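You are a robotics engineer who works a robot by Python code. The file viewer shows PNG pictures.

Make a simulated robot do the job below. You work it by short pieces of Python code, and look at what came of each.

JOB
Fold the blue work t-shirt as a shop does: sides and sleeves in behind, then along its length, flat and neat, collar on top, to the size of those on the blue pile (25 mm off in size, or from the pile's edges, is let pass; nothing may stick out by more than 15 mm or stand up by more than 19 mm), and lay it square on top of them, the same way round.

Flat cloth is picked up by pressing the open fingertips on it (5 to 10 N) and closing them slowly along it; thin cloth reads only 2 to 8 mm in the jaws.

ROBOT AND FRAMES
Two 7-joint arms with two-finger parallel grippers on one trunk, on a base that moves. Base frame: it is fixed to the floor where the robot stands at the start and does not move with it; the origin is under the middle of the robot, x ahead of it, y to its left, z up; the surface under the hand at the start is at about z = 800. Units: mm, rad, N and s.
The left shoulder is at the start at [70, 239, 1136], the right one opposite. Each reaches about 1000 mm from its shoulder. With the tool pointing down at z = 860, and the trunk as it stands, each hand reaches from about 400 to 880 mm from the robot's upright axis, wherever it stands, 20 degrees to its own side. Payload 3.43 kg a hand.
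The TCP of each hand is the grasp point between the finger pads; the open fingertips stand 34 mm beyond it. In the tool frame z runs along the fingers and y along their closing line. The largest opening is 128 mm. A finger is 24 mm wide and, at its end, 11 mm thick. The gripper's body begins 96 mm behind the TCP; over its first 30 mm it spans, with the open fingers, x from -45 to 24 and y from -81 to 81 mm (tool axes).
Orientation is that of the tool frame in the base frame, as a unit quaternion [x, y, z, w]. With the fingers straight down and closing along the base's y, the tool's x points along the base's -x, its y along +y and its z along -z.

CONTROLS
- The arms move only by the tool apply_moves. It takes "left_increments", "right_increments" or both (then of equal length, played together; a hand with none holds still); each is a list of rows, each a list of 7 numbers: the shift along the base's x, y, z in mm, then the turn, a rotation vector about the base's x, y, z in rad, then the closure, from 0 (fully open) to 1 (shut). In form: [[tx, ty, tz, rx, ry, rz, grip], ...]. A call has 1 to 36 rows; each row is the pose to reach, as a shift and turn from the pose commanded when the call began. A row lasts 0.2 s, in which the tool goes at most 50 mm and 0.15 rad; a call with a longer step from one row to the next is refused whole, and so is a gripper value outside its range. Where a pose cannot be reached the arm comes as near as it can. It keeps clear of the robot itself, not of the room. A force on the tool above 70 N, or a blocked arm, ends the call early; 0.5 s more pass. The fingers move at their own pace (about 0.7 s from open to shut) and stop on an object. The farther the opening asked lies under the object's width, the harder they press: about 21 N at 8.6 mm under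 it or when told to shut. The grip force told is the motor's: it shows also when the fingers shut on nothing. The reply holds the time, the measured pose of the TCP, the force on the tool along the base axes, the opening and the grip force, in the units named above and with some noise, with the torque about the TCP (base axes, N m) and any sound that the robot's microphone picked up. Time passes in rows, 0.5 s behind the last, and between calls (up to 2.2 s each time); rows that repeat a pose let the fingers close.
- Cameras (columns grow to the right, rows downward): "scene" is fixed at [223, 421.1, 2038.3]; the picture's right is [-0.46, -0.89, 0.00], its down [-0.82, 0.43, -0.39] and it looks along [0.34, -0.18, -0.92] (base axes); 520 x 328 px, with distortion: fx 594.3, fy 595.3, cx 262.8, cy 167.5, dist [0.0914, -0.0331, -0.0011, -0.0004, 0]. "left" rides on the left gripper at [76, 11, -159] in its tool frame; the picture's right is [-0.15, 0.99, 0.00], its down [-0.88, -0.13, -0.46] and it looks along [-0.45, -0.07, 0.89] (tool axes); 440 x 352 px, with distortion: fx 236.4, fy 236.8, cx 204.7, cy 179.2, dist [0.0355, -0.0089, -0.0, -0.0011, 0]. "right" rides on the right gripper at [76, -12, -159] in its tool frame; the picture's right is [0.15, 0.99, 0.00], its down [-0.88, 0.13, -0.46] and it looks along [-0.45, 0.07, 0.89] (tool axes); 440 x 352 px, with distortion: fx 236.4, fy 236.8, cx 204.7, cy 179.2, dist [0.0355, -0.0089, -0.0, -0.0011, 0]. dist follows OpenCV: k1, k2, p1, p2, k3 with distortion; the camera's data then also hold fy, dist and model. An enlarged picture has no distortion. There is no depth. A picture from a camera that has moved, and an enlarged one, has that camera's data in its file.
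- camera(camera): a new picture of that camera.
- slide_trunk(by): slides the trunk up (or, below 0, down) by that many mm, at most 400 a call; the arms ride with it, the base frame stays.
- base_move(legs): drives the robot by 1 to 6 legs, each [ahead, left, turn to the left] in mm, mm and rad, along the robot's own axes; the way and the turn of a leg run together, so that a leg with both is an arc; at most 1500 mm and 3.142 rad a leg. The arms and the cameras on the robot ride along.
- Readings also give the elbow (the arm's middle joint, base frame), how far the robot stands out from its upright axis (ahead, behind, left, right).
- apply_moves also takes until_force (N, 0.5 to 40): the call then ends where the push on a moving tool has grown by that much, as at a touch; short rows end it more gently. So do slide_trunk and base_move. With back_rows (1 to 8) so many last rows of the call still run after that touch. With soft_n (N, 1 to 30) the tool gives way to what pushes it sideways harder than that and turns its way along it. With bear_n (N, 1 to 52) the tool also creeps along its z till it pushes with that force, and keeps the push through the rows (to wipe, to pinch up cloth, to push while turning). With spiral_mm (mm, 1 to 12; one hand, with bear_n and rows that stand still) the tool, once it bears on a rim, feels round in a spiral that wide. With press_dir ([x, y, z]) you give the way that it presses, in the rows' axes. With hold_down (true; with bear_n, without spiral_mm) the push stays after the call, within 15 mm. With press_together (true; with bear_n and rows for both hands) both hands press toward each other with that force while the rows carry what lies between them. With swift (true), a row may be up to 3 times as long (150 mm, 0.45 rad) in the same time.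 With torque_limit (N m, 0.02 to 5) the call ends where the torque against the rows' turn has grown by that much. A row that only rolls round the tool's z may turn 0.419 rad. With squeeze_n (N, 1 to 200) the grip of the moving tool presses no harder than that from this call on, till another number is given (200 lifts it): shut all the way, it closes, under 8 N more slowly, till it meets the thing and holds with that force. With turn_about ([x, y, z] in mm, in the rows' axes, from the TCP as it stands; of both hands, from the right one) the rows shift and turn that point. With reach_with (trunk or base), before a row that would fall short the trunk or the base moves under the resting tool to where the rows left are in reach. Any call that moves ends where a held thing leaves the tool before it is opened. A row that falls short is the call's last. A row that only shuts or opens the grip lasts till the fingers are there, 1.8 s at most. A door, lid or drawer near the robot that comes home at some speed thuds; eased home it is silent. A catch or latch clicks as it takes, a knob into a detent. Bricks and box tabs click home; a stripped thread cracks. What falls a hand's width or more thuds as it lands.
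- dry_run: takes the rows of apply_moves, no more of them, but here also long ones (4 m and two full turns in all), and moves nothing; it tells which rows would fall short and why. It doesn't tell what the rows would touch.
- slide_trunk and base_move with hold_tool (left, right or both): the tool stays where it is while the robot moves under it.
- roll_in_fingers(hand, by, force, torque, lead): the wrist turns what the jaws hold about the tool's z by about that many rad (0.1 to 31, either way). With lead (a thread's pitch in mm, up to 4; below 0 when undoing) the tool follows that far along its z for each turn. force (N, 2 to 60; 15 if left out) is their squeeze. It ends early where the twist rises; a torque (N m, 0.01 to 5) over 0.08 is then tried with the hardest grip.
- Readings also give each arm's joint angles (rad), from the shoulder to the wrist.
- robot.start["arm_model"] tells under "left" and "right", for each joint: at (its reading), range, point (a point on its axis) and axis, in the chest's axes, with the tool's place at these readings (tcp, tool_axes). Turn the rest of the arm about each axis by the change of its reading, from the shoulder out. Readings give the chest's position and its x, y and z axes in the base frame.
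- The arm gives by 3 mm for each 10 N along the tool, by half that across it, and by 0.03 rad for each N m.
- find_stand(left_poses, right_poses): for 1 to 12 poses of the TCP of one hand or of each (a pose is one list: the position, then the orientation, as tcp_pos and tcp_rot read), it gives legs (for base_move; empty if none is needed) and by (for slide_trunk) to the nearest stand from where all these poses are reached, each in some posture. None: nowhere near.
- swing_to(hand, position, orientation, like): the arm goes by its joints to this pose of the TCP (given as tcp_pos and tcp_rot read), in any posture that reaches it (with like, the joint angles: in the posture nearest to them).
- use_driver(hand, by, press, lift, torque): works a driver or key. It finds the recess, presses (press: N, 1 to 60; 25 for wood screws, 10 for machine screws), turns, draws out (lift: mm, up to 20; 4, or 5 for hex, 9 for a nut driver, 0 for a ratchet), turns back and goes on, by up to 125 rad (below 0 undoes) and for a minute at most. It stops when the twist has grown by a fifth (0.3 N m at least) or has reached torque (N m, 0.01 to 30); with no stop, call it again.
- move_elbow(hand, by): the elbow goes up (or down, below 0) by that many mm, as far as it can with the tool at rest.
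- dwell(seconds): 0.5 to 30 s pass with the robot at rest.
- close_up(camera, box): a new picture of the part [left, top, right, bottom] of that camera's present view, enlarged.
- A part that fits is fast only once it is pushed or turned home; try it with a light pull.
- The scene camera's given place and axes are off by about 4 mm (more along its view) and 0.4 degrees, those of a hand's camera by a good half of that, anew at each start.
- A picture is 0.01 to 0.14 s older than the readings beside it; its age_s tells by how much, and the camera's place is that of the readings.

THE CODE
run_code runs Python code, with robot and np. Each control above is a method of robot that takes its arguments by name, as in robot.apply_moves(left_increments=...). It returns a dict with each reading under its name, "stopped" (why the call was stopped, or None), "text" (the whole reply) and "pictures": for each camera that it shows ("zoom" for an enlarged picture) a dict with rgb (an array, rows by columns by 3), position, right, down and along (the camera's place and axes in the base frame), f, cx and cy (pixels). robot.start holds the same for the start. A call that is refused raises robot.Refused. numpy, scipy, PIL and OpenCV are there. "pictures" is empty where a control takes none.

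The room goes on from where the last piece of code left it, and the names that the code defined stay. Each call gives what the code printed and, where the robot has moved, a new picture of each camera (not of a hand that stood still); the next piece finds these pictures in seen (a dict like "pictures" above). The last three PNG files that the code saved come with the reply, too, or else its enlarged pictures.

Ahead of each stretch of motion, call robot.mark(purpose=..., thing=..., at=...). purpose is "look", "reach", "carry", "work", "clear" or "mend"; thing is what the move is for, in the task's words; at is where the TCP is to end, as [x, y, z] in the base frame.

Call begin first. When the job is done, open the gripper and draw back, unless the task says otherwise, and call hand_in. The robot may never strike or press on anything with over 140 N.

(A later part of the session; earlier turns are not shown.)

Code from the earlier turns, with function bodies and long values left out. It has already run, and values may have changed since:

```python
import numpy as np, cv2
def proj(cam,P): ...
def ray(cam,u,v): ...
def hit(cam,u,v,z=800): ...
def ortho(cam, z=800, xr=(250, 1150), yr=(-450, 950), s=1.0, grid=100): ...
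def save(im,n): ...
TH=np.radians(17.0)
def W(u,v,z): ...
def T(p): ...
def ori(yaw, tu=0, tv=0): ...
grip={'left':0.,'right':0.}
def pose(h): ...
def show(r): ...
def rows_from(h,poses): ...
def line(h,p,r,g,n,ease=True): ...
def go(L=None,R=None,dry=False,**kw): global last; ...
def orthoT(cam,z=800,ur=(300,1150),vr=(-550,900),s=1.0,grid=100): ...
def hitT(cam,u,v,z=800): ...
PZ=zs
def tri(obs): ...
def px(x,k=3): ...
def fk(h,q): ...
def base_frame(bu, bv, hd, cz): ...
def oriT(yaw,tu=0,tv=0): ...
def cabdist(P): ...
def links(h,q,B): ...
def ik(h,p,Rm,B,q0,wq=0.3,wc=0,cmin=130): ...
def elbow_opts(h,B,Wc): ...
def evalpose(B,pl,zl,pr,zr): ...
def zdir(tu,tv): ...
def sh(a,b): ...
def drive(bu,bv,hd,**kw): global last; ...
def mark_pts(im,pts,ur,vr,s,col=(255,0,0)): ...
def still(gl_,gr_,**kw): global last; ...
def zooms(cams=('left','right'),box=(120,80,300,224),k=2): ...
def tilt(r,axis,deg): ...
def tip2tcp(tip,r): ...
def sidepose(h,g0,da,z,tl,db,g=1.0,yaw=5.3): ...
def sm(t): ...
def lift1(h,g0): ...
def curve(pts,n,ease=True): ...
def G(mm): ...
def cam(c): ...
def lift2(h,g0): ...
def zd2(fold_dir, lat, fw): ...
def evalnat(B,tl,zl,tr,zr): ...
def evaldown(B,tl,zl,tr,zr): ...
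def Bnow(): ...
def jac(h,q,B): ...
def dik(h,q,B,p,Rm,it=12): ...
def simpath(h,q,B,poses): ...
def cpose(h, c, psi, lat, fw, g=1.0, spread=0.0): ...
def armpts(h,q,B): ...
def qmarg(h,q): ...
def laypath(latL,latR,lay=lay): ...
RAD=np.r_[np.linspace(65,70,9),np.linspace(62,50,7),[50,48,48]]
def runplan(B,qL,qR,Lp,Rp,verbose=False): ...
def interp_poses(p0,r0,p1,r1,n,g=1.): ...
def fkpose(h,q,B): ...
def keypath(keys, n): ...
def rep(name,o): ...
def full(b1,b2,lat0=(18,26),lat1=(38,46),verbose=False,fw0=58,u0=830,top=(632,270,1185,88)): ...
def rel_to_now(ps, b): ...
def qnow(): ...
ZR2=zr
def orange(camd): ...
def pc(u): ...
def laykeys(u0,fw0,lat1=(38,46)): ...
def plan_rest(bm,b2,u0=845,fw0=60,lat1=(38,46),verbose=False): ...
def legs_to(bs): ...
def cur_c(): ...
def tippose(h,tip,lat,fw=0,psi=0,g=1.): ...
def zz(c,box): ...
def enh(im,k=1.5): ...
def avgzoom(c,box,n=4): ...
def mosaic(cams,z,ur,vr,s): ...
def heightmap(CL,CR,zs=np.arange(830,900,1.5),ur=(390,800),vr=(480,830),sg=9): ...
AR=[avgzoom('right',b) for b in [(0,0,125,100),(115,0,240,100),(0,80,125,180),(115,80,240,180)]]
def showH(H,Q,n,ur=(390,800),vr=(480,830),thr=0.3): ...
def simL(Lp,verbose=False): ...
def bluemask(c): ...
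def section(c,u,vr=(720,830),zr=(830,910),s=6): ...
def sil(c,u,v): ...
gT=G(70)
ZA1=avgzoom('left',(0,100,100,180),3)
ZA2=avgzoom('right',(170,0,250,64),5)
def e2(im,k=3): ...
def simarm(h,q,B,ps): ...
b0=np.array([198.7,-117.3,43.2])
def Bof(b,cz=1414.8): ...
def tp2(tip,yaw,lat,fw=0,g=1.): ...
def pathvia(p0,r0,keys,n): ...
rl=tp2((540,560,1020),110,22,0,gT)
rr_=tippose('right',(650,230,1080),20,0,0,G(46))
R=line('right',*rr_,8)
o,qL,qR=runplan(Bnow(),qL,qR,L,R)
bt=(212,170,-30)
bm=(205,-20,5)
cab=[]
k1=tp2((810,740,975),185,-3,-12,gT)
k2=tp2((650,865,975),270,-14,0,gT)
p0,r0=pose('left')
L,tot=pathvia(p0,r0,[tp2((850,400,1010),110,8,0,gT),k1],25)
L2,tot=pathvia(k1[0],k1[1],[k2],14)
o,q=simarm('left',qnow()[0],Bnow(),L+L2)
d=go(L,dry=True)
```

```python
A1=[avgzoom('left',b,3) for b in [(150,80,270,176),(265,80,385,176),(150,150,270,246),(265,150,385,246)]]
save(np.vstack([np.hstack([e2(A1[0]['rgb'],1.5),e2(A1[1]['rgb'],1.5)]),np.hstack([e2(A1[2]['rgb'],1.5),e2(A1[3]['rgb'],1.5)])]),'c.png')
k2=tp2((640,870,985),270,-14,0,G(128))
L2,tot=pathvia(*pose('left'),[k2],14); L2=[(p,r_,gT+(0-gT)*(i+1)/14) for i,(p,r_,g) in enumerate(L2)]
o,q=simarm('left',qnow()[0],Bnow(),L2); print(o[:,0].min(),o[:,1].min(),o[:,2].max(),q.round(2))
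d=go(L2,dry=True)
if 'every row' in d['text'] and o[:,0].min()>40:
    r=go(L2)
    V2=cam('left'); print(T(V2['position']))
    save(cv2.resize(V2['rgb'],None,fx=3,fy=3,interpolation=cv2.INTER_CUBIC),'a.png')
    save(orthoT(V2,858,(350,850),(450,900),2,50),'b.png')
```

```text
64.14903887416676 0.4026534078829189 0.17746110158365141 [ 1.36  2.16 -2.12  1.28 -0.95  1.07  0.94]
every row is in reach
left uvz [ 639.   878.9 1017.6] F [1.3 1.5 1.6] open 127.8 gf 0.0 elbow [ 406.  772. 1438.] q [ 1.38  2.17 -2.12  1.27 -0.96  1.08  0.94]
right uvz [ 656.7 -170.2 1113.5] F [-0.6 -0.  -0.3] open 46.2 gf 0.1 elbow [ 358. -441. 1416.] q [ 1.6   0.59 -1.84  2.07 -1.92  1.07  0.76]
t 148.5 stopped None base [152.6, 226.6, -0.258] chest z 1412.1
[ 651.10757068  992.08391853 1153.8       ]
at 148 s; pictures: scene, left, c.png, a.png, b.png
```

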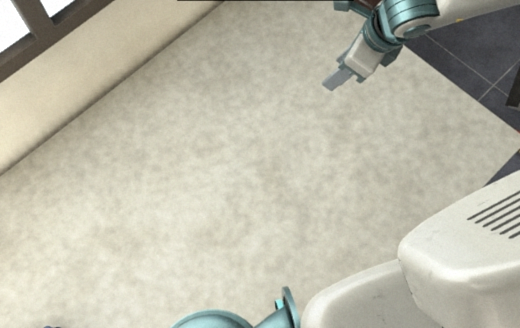

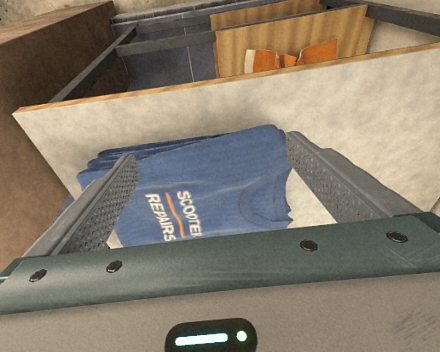

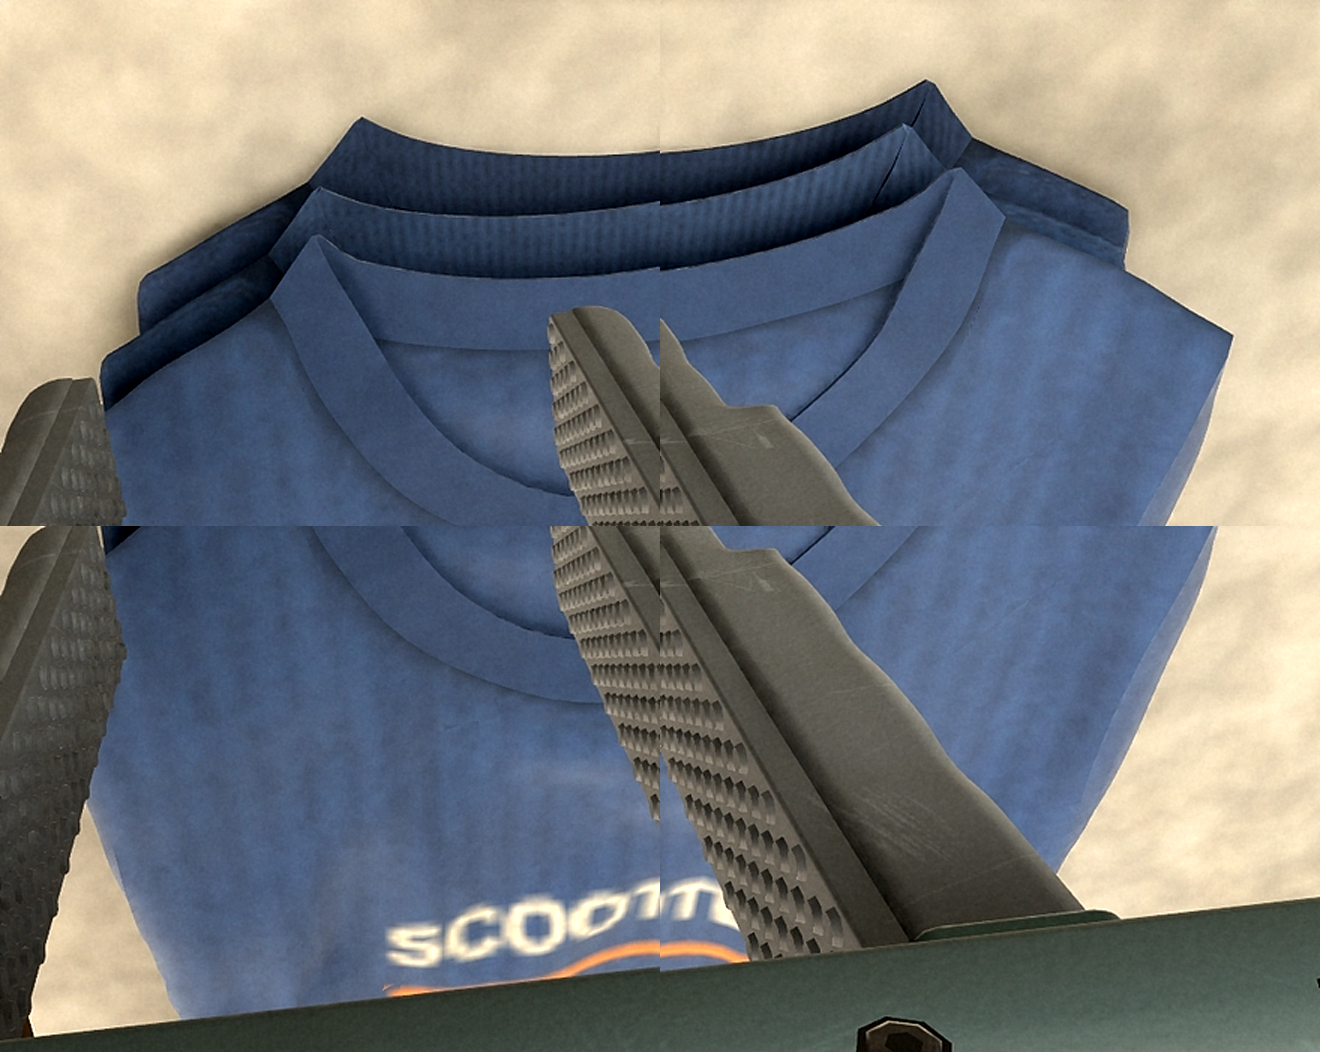

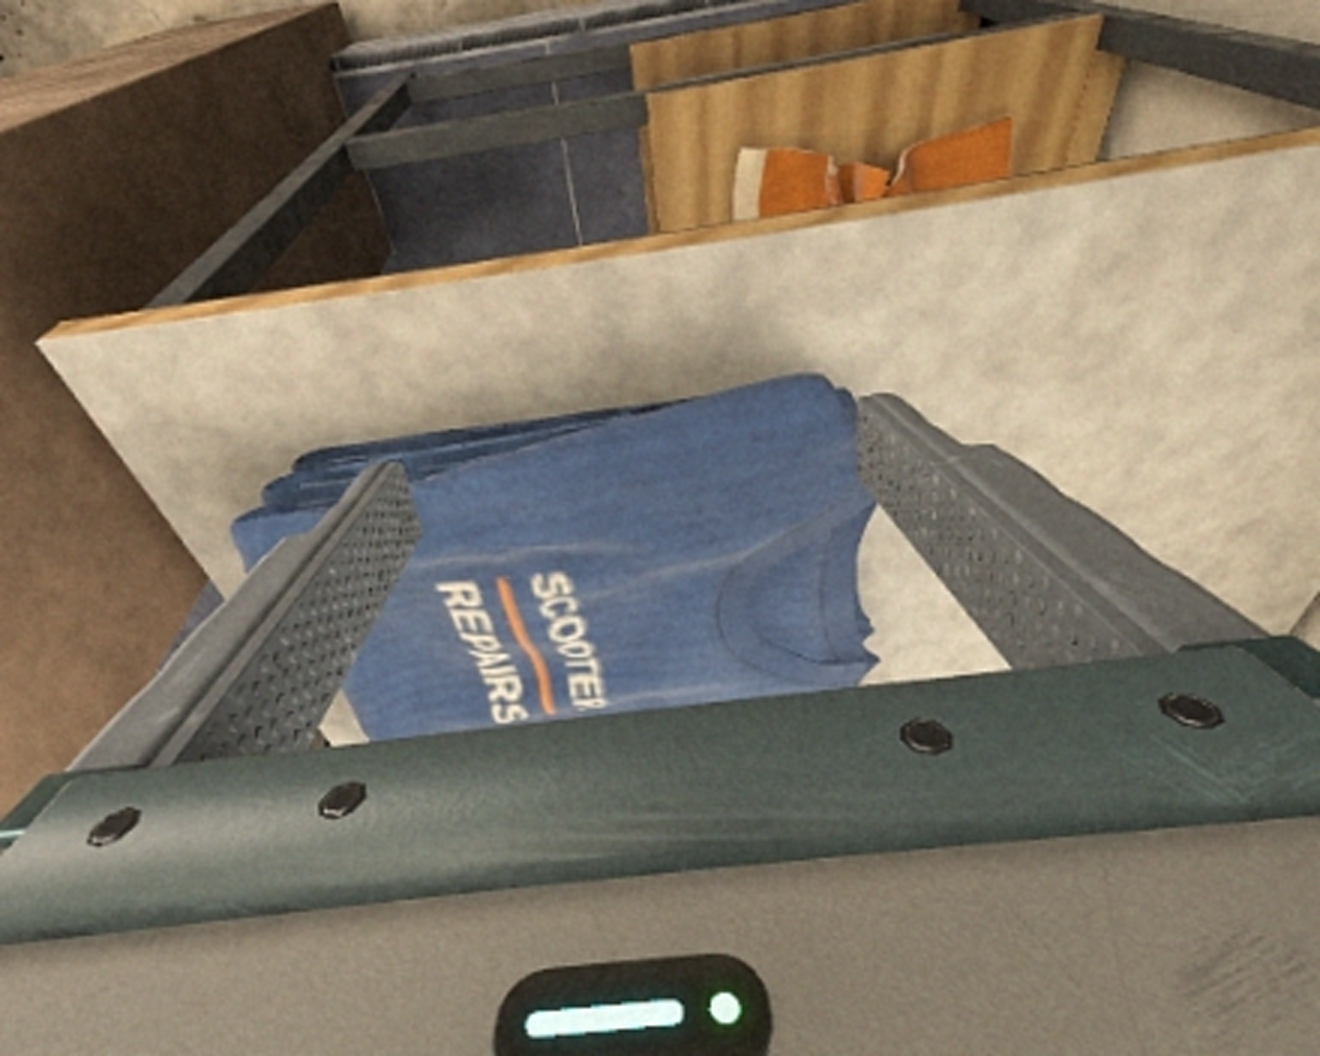

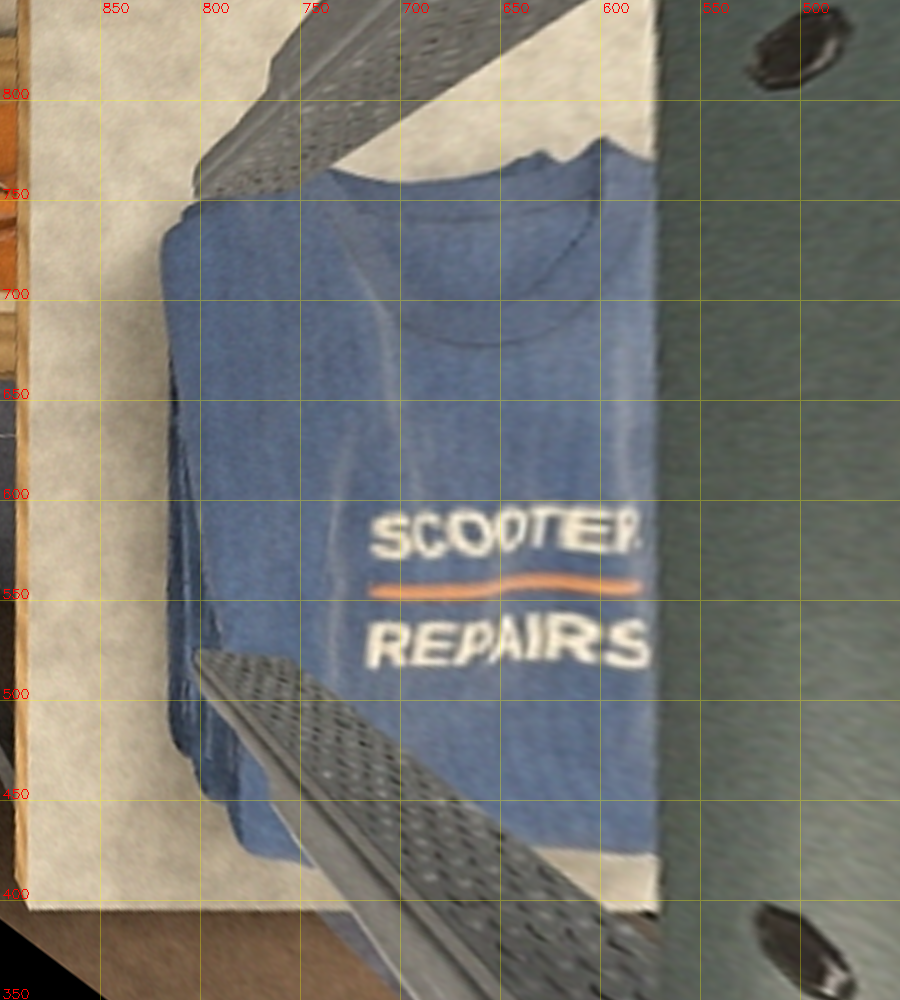

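```python
A2=[avgzoom('left',b,3) for b in [(70,120,180,208),(180,100,290,188)]]
save(e2(A2[0]['rgb']),'a.png'); save(e2(A2[1]['rgb']),'b.png')
save(e2(AR[3]['rgb']),'c.png')
def p15(x): return (x+.5)/1.5-.5
print('my right neck tip',tri([(A1[1],p15(961-660),p15(167)),(AR[3],p15(1254-660),p15(774-526))]))
print('my left neck tip',tri([(A1[0],p15(317),p15(235)),(ZA2,px(1022),px(868)),(ZA1,px(26),px(283))]))
print('pile top right tip',tri([(A1[1],p15(907-660),p15(123)),(ZR2,px(653),px(991)),(PZ[0],px(90),px(500))]))
print('pile top left tip',tri([(A1[0],p15(318),p15(187)),(ZR2,px(986),px(949)),(PZ[0],px(270),px(790))]))
print('pile low right tip',tri([(A1[1],p15(927-660),p15(80)),(ZR2,px(599),px(1000)),(PZ[0],px(70),px(430))]))
print('pile low left tip',tri([(A1[0],p15(362),p15(117)),(ZR2,px(922),px(975)),(PZ[0],px(238),px(735))]))
for a in [(1150,885),(1135,905),(1100,942)]:
    print('my right corner?',a,tri([(A1[1],p15(1233-660),p15(335)),(AR[3],p15(a[0]-660),p15(a[1]-526))]))
print('pile low corners',hitT(A1[1],p15(1128-660),p15(210),810),hitT(A1[0],p15(140),p15(280),810),'top left',hitT(A1[0],p15(102),p15(360),830))
```

```text
my right neck tip (array([783.3, 575.7, 846.2]), [3.1, 3.1])
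my left neck tip (array([775.9, 730.9, 844.8]), [4.6, 3.0, 1.8])
pile top right tip (array([784. , 580.5, 821.8]), [4.7, 3.2, 1.6])
pile top left tip (array([777.3, 727.8, 822. ]), [5.0, 3.6, 1.6])
pile low right tip (array([787.3, 567.6, 801.9]), [4.8, 3.4, 1.4])
pile low left tip (array([787.4, 714.1, 802.3]), [5.3, 3.9, 1.6])
my right corner? (1150, 885) (array([750.6, 516.4, 882.7]), [3.7, 3.7])
my right corner? (1135, 905) (array([747. , 511.4, 877. ]), [3.6, 3.6])
my right corner? (1100, 942) (array([738.6, 501.4, 865.1]), [4.3, 4.3])
pile low corners [752.35637503 500.83246643 810.        ] [752.84939024 776.86160844 810.        ] top left [739.45991163 788.54935075 830.        ]
at 148 s; pictures: a.png, b.png, c.png
```

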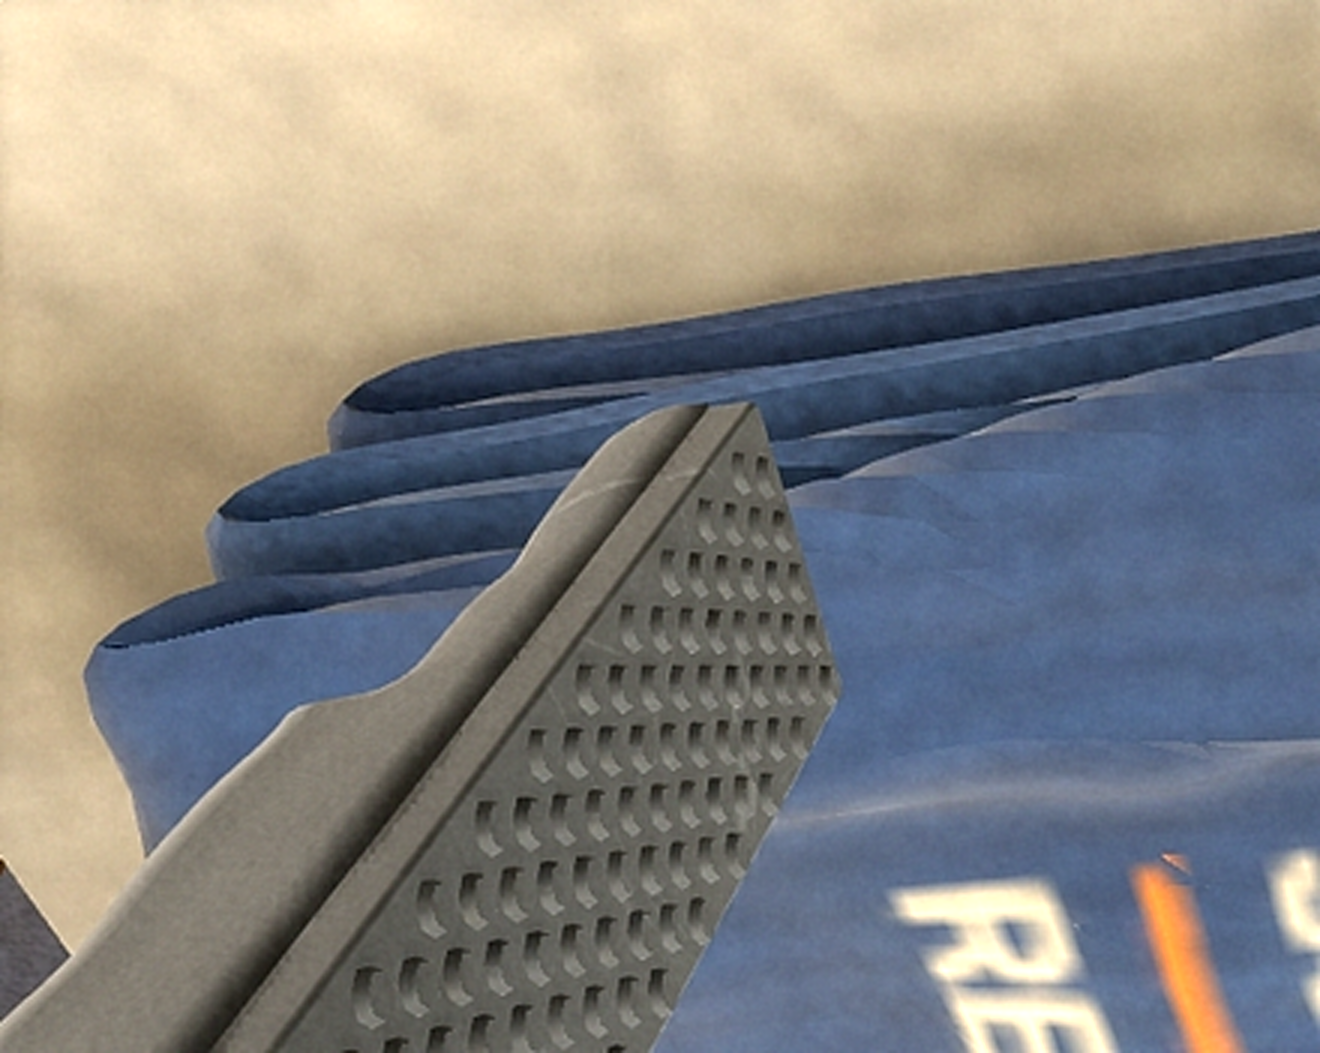

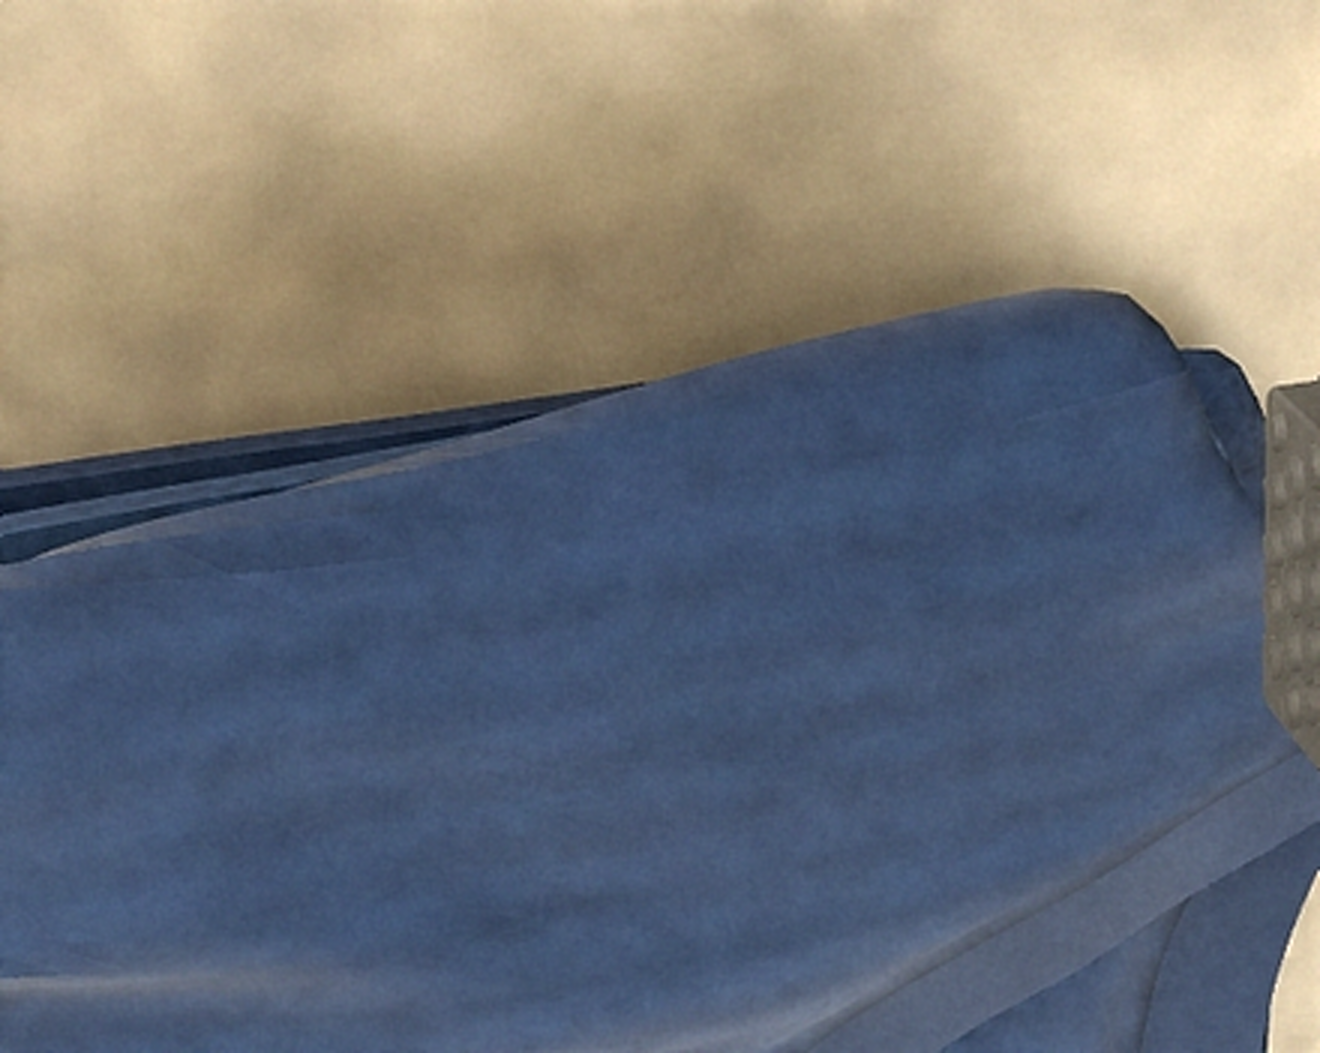

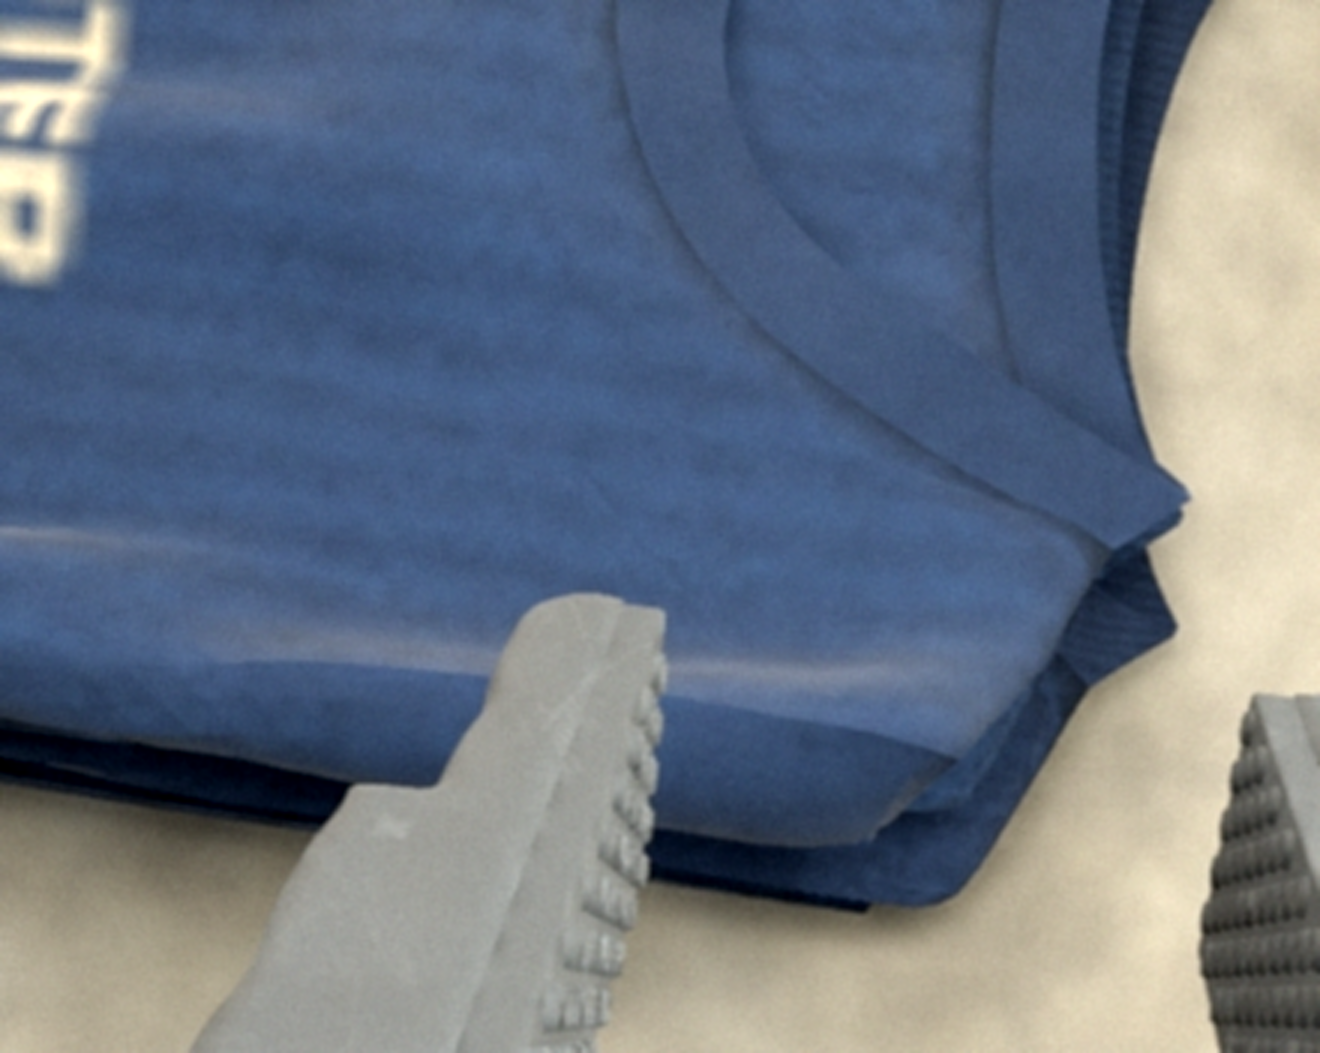

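```python
g64=G(64)
def run1(ps,min_cab=35,**kw):
    o,q=simarm('left',qnow()[0],Bnow(),ps); print('cab %.0f qm %.2f err %.1f'%(o[:,0].min(),o[:,1].min(),o[:,2].max()))
    d=go(ps,dry=True)
    if 'every row' in d['text'] and o[:,0].min()>min_cab:
        r=go(ps,**kw); p,rr=pose('left'); print('tip',T(p+34*rr.apply([0,0,1])).round(1)); return r
    raise RuntimeError('not run')
a=tp2((668,848,885),270,0,0,g64); b=tp2((668,842,853),270,6,0,g64); c=tp2((668,779,853),270,8,0,g64)
L=line('left',*a,7)+interp_poses(a[0],a[1],b[0],b[1],3,g64)+interp_poses(b[0],b[1],c[0],c[1],12,g64)
robot.mark(purpose='mend',thing='blue work t-shirt, square the left edge',at=c[0].tolist())
r=run1(L)
V3=cam('left'); print(T(V3['position']))
save(cv2.resize(V3['rgb'],None,fx=3,fy=3,interpolation=cv2.INTER_CUBIC),'a.png')
save(e2(avgzoom('left',(110,70,330,246),2)['rgb']),'b.png')
```

```text
cab 65 qm 0.14 err 0.2
every row is in reach
left uvz [669.  774.6 887. ] F [0.5 1.  0.8] open 64.0 gf 0.1 elbow [ 564.  739. 1445.] q [ 0.89  1.8  -2.18  1.7  -1.89  0.36  2.28]
right uvz [ 657.  -170.7 1113.3] F [-0.7 -0.4  0.4] open 46.2 gf 0.1 elbow [ 358. -441. 1416.] q [ 1.6   0.58 -1.84  2.07 -1.92  1.07  0.76]
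t 153.2 stopped None base [152.6, 226.6, -0.258] chest z 1414.3
tip [669.  779.4 853.3]
[ 680.75205589  827.73546403 1056.2       ]
at 153 s; pictures: scene, left, a.png, b.png
```

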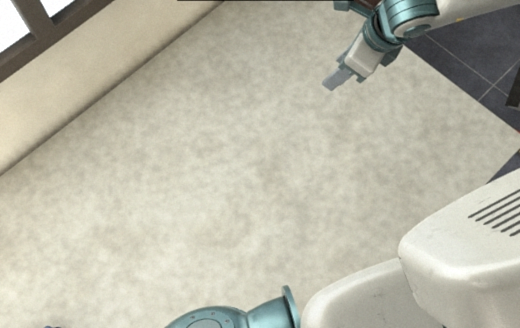

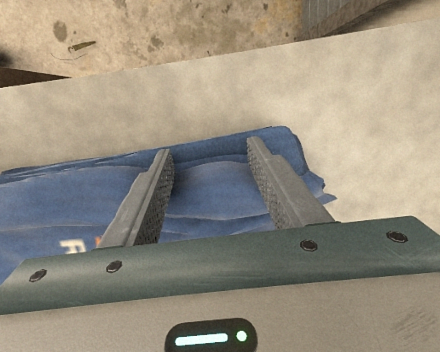

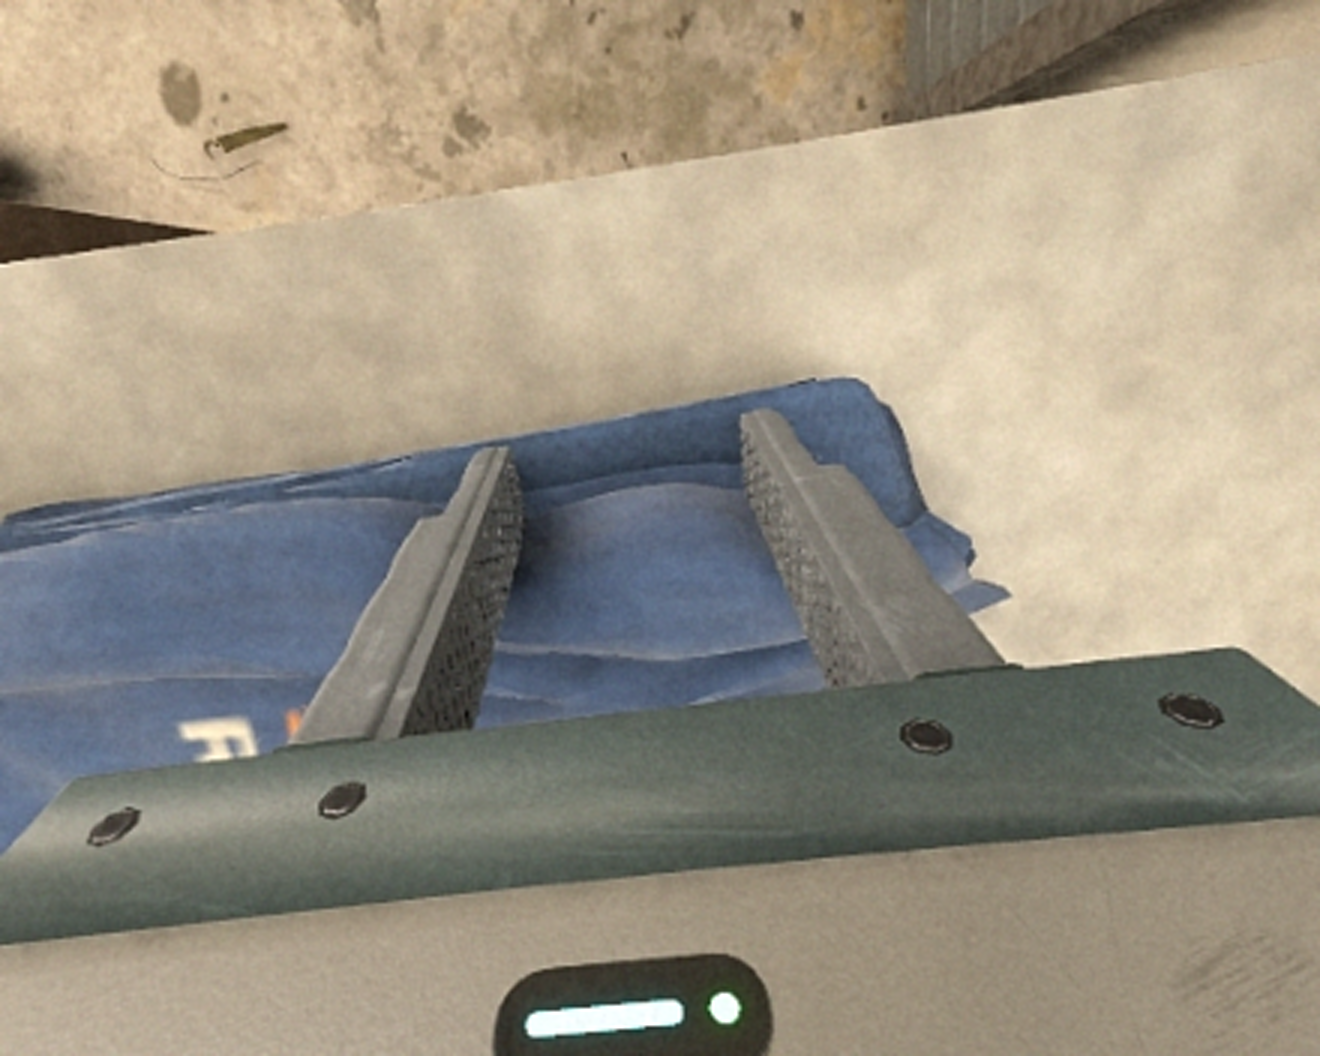

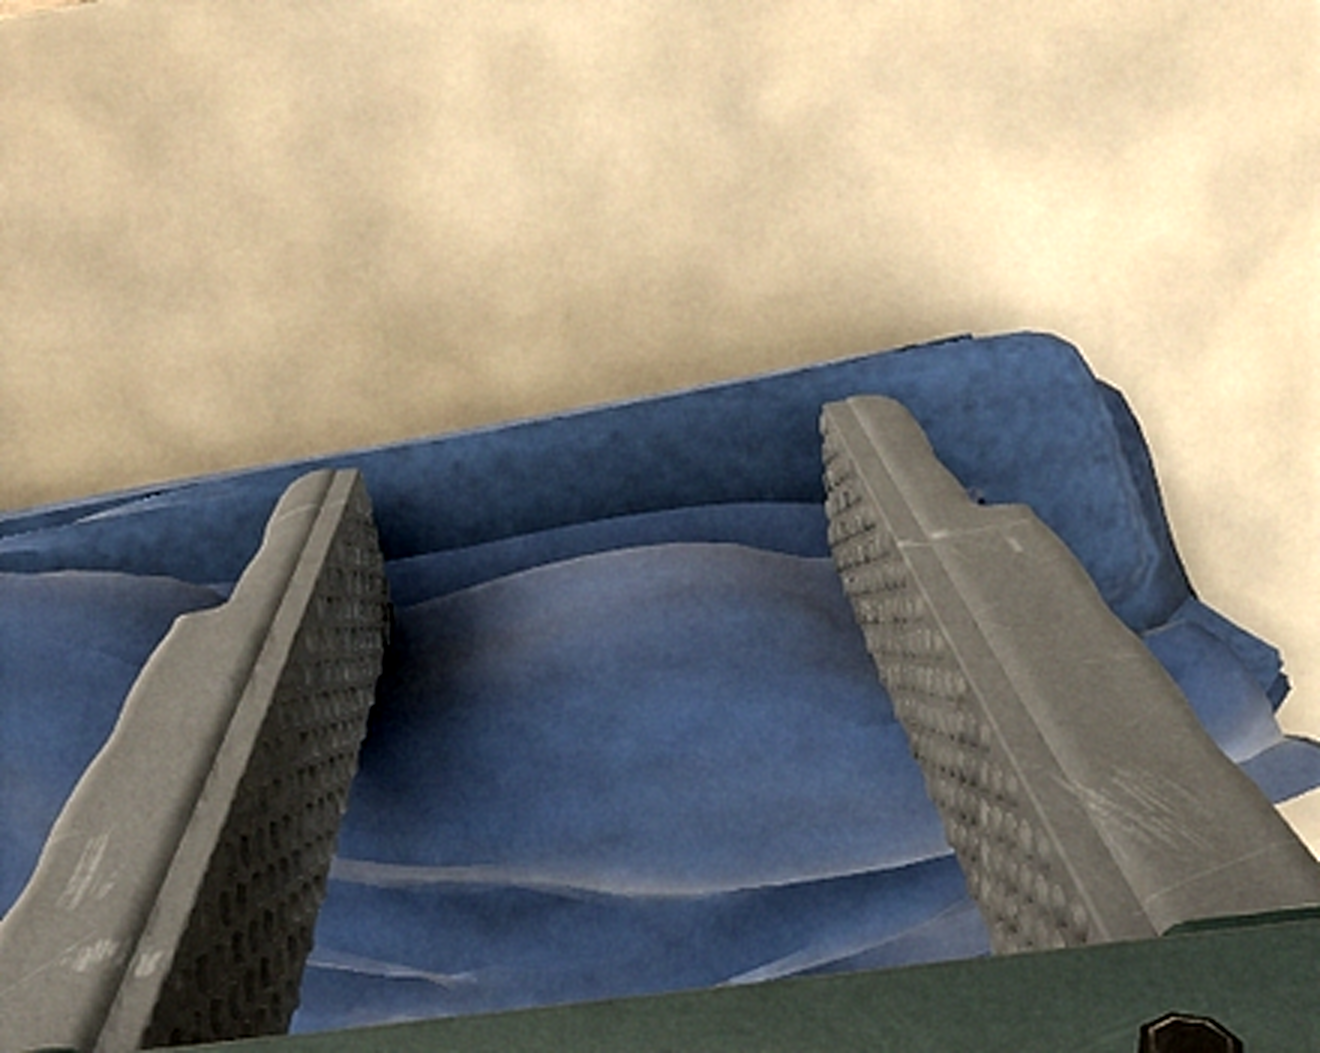

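```python
c=cam('left'); print(c['position'],T(c['position']))
from PIL import Image
Image.fromarray(c['rgb']).resize((1320,1056),Image.BICUBIC).save('l.png')
print(pose('left'))
```

```text
[ 409.   990.6 1056.2] [ 680.75205589  827.73546403 1056.2       ]
(array([413.3, 936.4, 887. ]), Rotation.from_matrix(array([[-2.90108875e-01,  9.56088116e-01, -4.16215773e-02],
                            [ 9.46510832e-01,  2.93079273e-01,  1.34988088e-01],
                            [ 1.41258929e-01, -2.34031360e-04, -9.89972656e-01]])))
at 153 s; pictures: l.png
```

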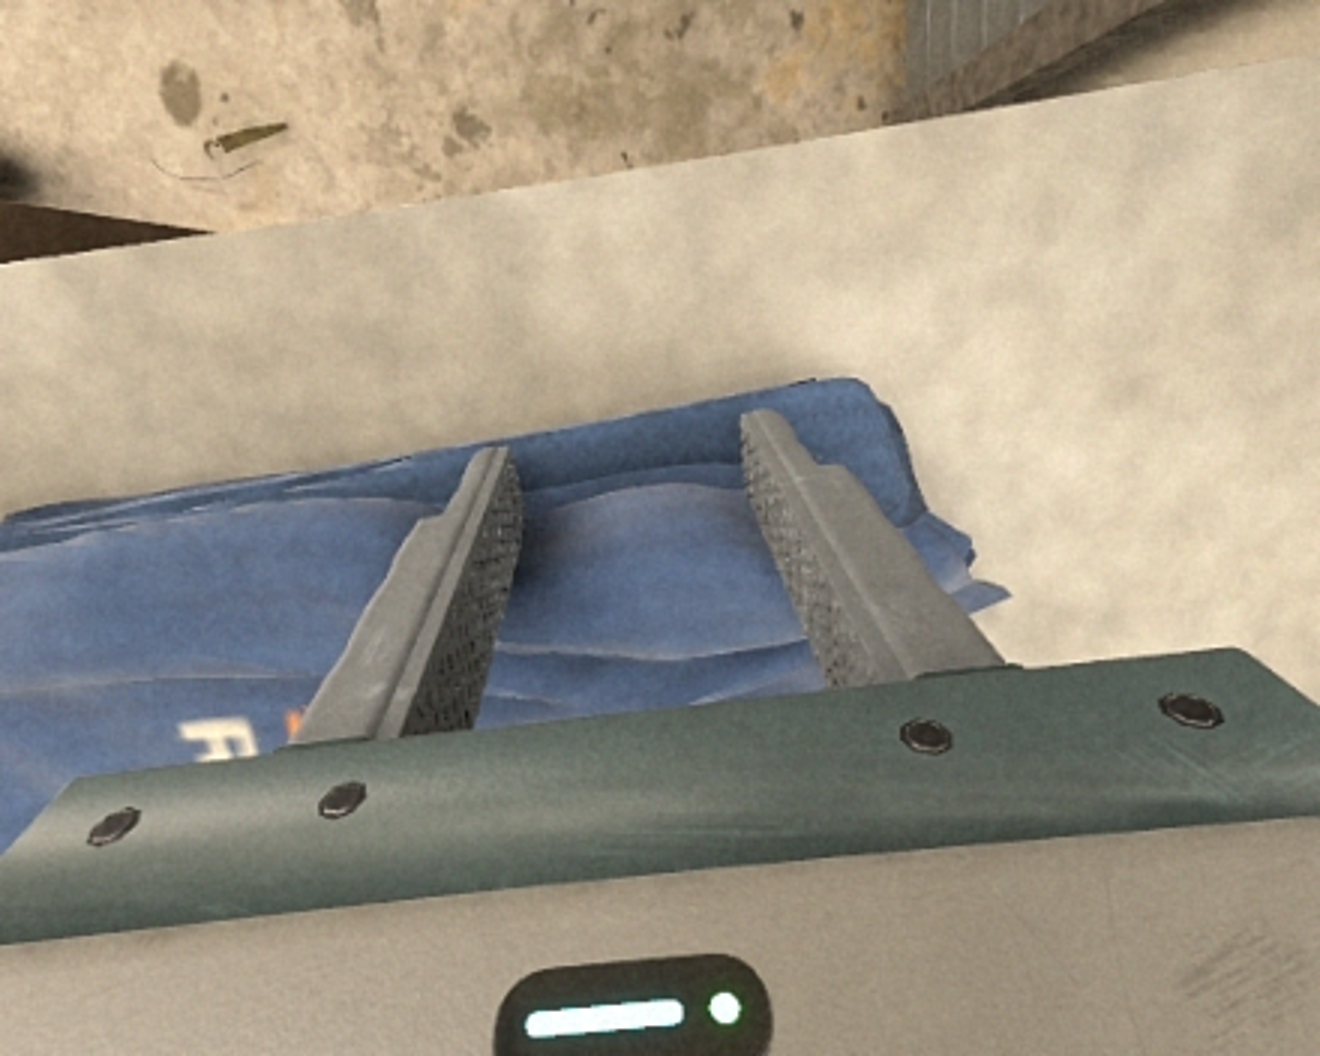

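```python
g=grip['left']
p0,r0=pose('left')
k1=tp2((669,812,857),270,8,0,g); k2=tp2((660,830,900),270,-5,0,g); k3=tp2((640,770,975),270,-28,0,g)
ps,tot=pathvia(p0,r0,[k1,k2,k3],14); print(tot)
robot.mark(purpose='mend',thing='blue work t-shirt',at=[float(x) for x in k3[0]])
r=run1(ps)
cA=cam('left'); print(T(cA['position']))
save(e2(cA['rgb']),'l.png')
```

```text
4.845335502808485
cab 68 qm 0.25 err 0.2
every row is in reach
left uvz [ 639.   785.1 1004.9] F [1.3 2.1 1.1] open 64.0 gf 0.0 elbow [ 417.  771. 1443.] q [ 1.35  2.14 -2.2   1.4  -0.7   1.05  0.88]
right uvz [ 656.5 -170.4 1113.5] F [-0.2 -0.   0.2] open 46.2 gf 0.0 elbow [ 358. -441. 1416.] q [ 1.6   0.58 -1.84  2.07 -1.92  1.07  0.76]
t 156.8 stopped None base [152.6, 226.6, -0.258] chest z 1414.7
tip [639.  769.1 974.9]
[ 649.97351248  927.49317684 1110.2       ]
at 157 s; pictures: scene, left, l.png
```

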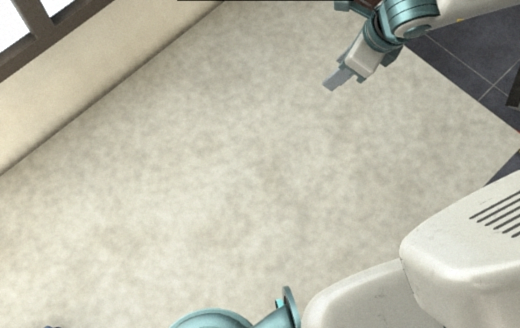

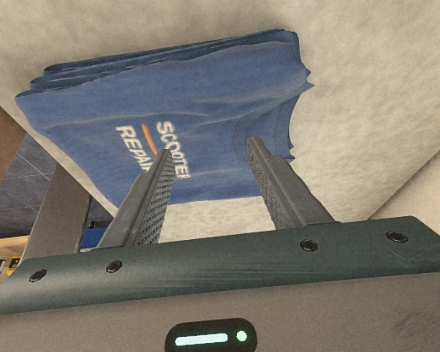

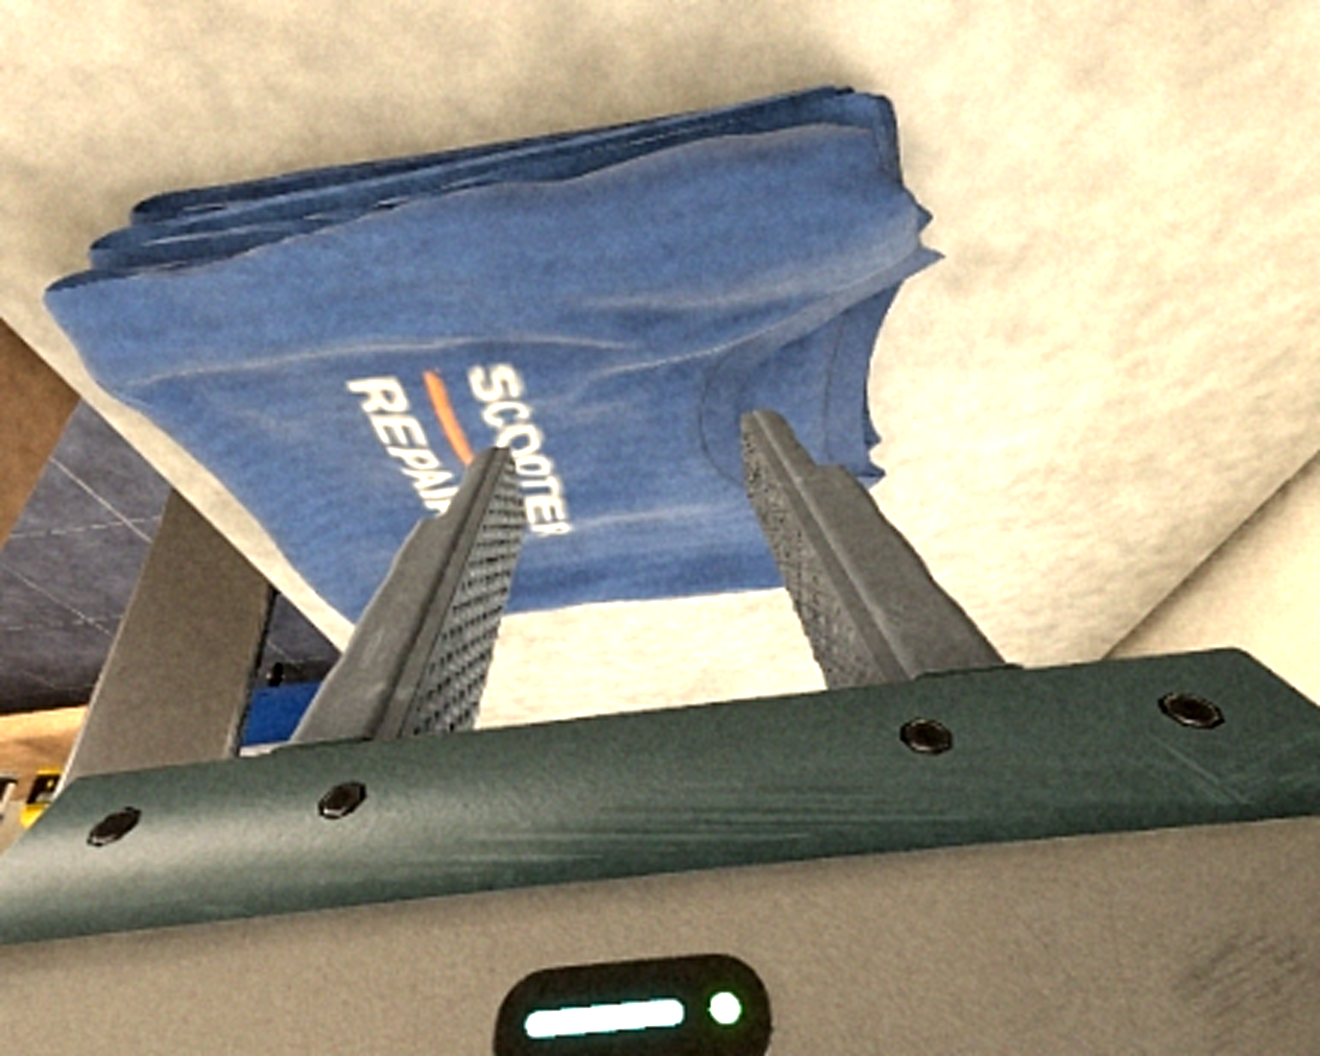

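```python
zA=avgzoom('left',(0,10,330,274),5)
print(zA['rgb'].shape)
save(np.clip((zA['rgb']-20)*1.7,0,255).astype(np.uint8),'z.png')
zB=avgzoom('left',(170,15,330,143),5)
save(np.clip((cv2.resize(zB['rgb'],None,fx=1.5,fy=1.5,interpolation=cv2.INTER_CUBIC)-15)*2.0,0,255).astype(np.uint8),'z2.png')
zA8=dict(zA); zA8['rgb']=np.clip((zA['rgb']-20)*1.7,0,255).astype(np.uint8)
o=orthoT(zA8,858,(380,830),(470,860),2.5,50)
print(type(o))
save(o if isinstance(o,np.ndarray) else np.array(o),'o.png')
```

```text
(351, 440, 3)
<class 'numpy.ndarray'>
at 157 s; pictures: z.png, z2.png, o.png
```

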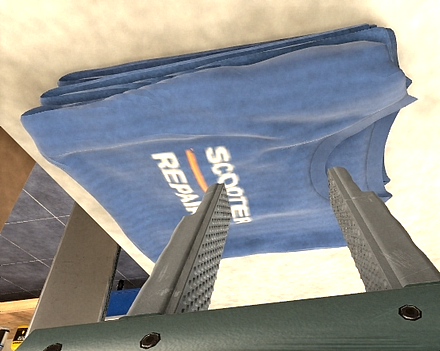

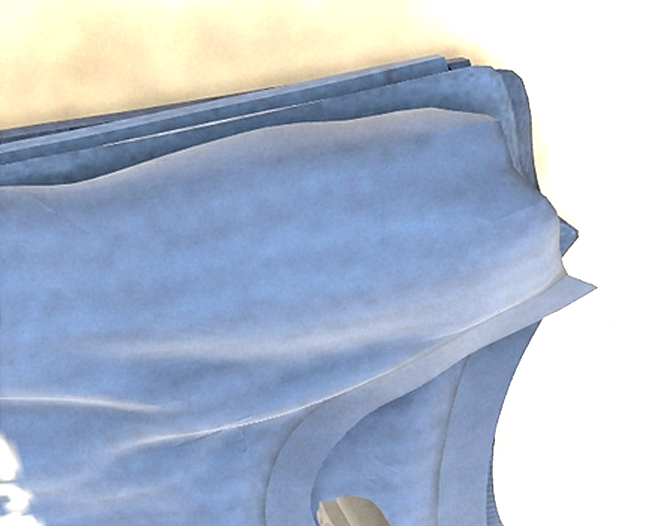

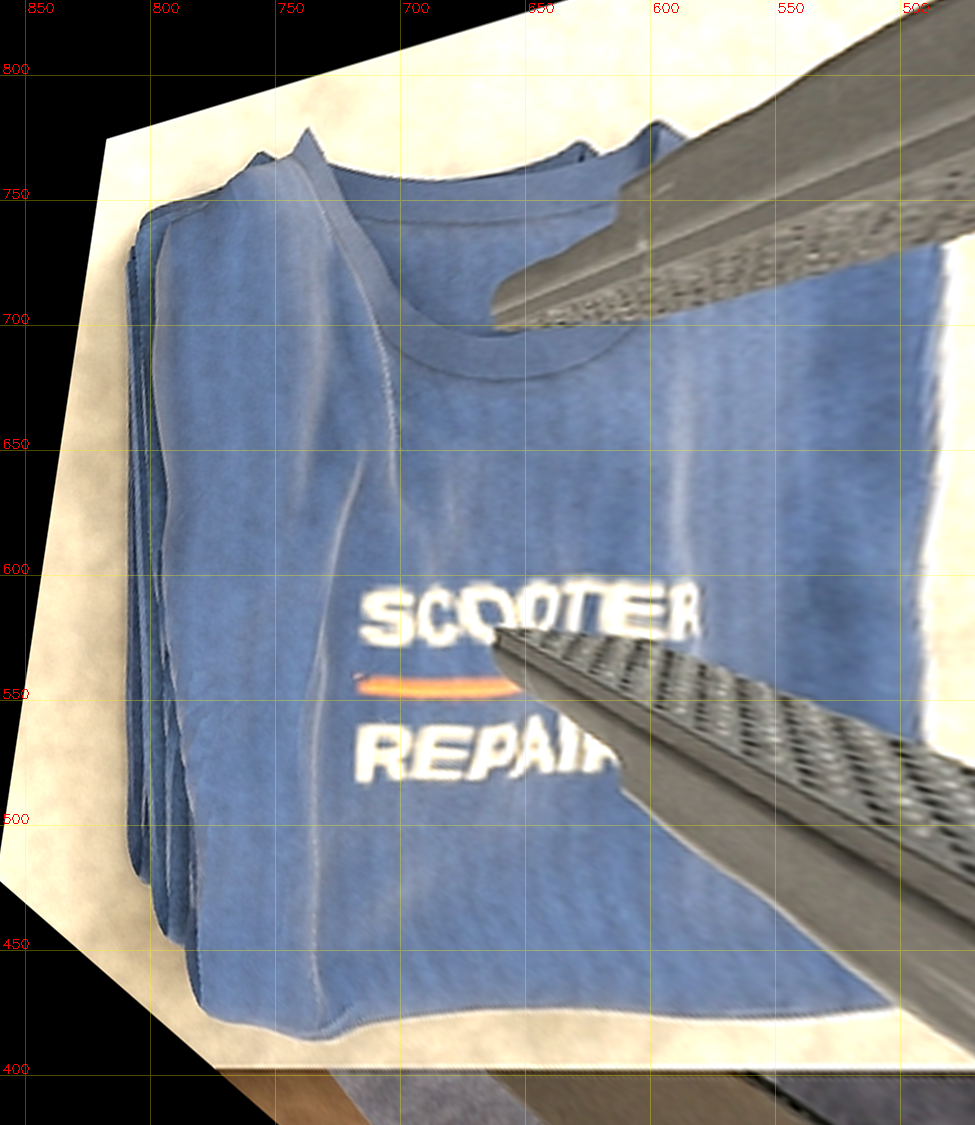

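```python
g=grip['left']
p0,r0=pose('left')
for tipc,fw in [((800,660,915),-42),((790,660,925),-35)]:
    k1=tp2((730,730,975),225,-15,-18,g); k3=tp2(tipc,180,0,fw,g)
    ps,tot=pathvia(p0,r0,[k1,k3],20); print(tot)
    o,q=simarm('left',qnow()[0],Bnow(),ps); print(o[:,0].min(),o[:,1].min(),o[:,2].max(),q if np.ndim(q)==1 else q[-1])
    go(ps,dry=True)
    print('cam',T(k3[0]+k3[1].apply([76,11,-159])),'wrist',T(k3[0]+k3[1].apply([0,0,-300])))
```

```text
10.916320643462347
75.33738623980403 0.36821594158517845 0.16638910434511384 [ 1.132098    1.25288532 -2.08637499  0.84279386 -0.99347805  1.55149185
 -0.05363178]
every row is in reach
cam [ 985.62121376  649.         1007.57302523] wrist [1023.48962252  660.         1163.21037171]
10.692893059413464
75.3272946964006 0.3681214674200315 0.16489326349321543 [ 1.21037582  1.41436848 -2.03737202  1.11890167 -1.12658168  1.42986713
  0.09031146]
every row is in reach
cam [ 962.95580758  649.         1039.50453539] wrist [ 981.57452974  660.         1198.59678279]
at 157 s; pictures: scene
```

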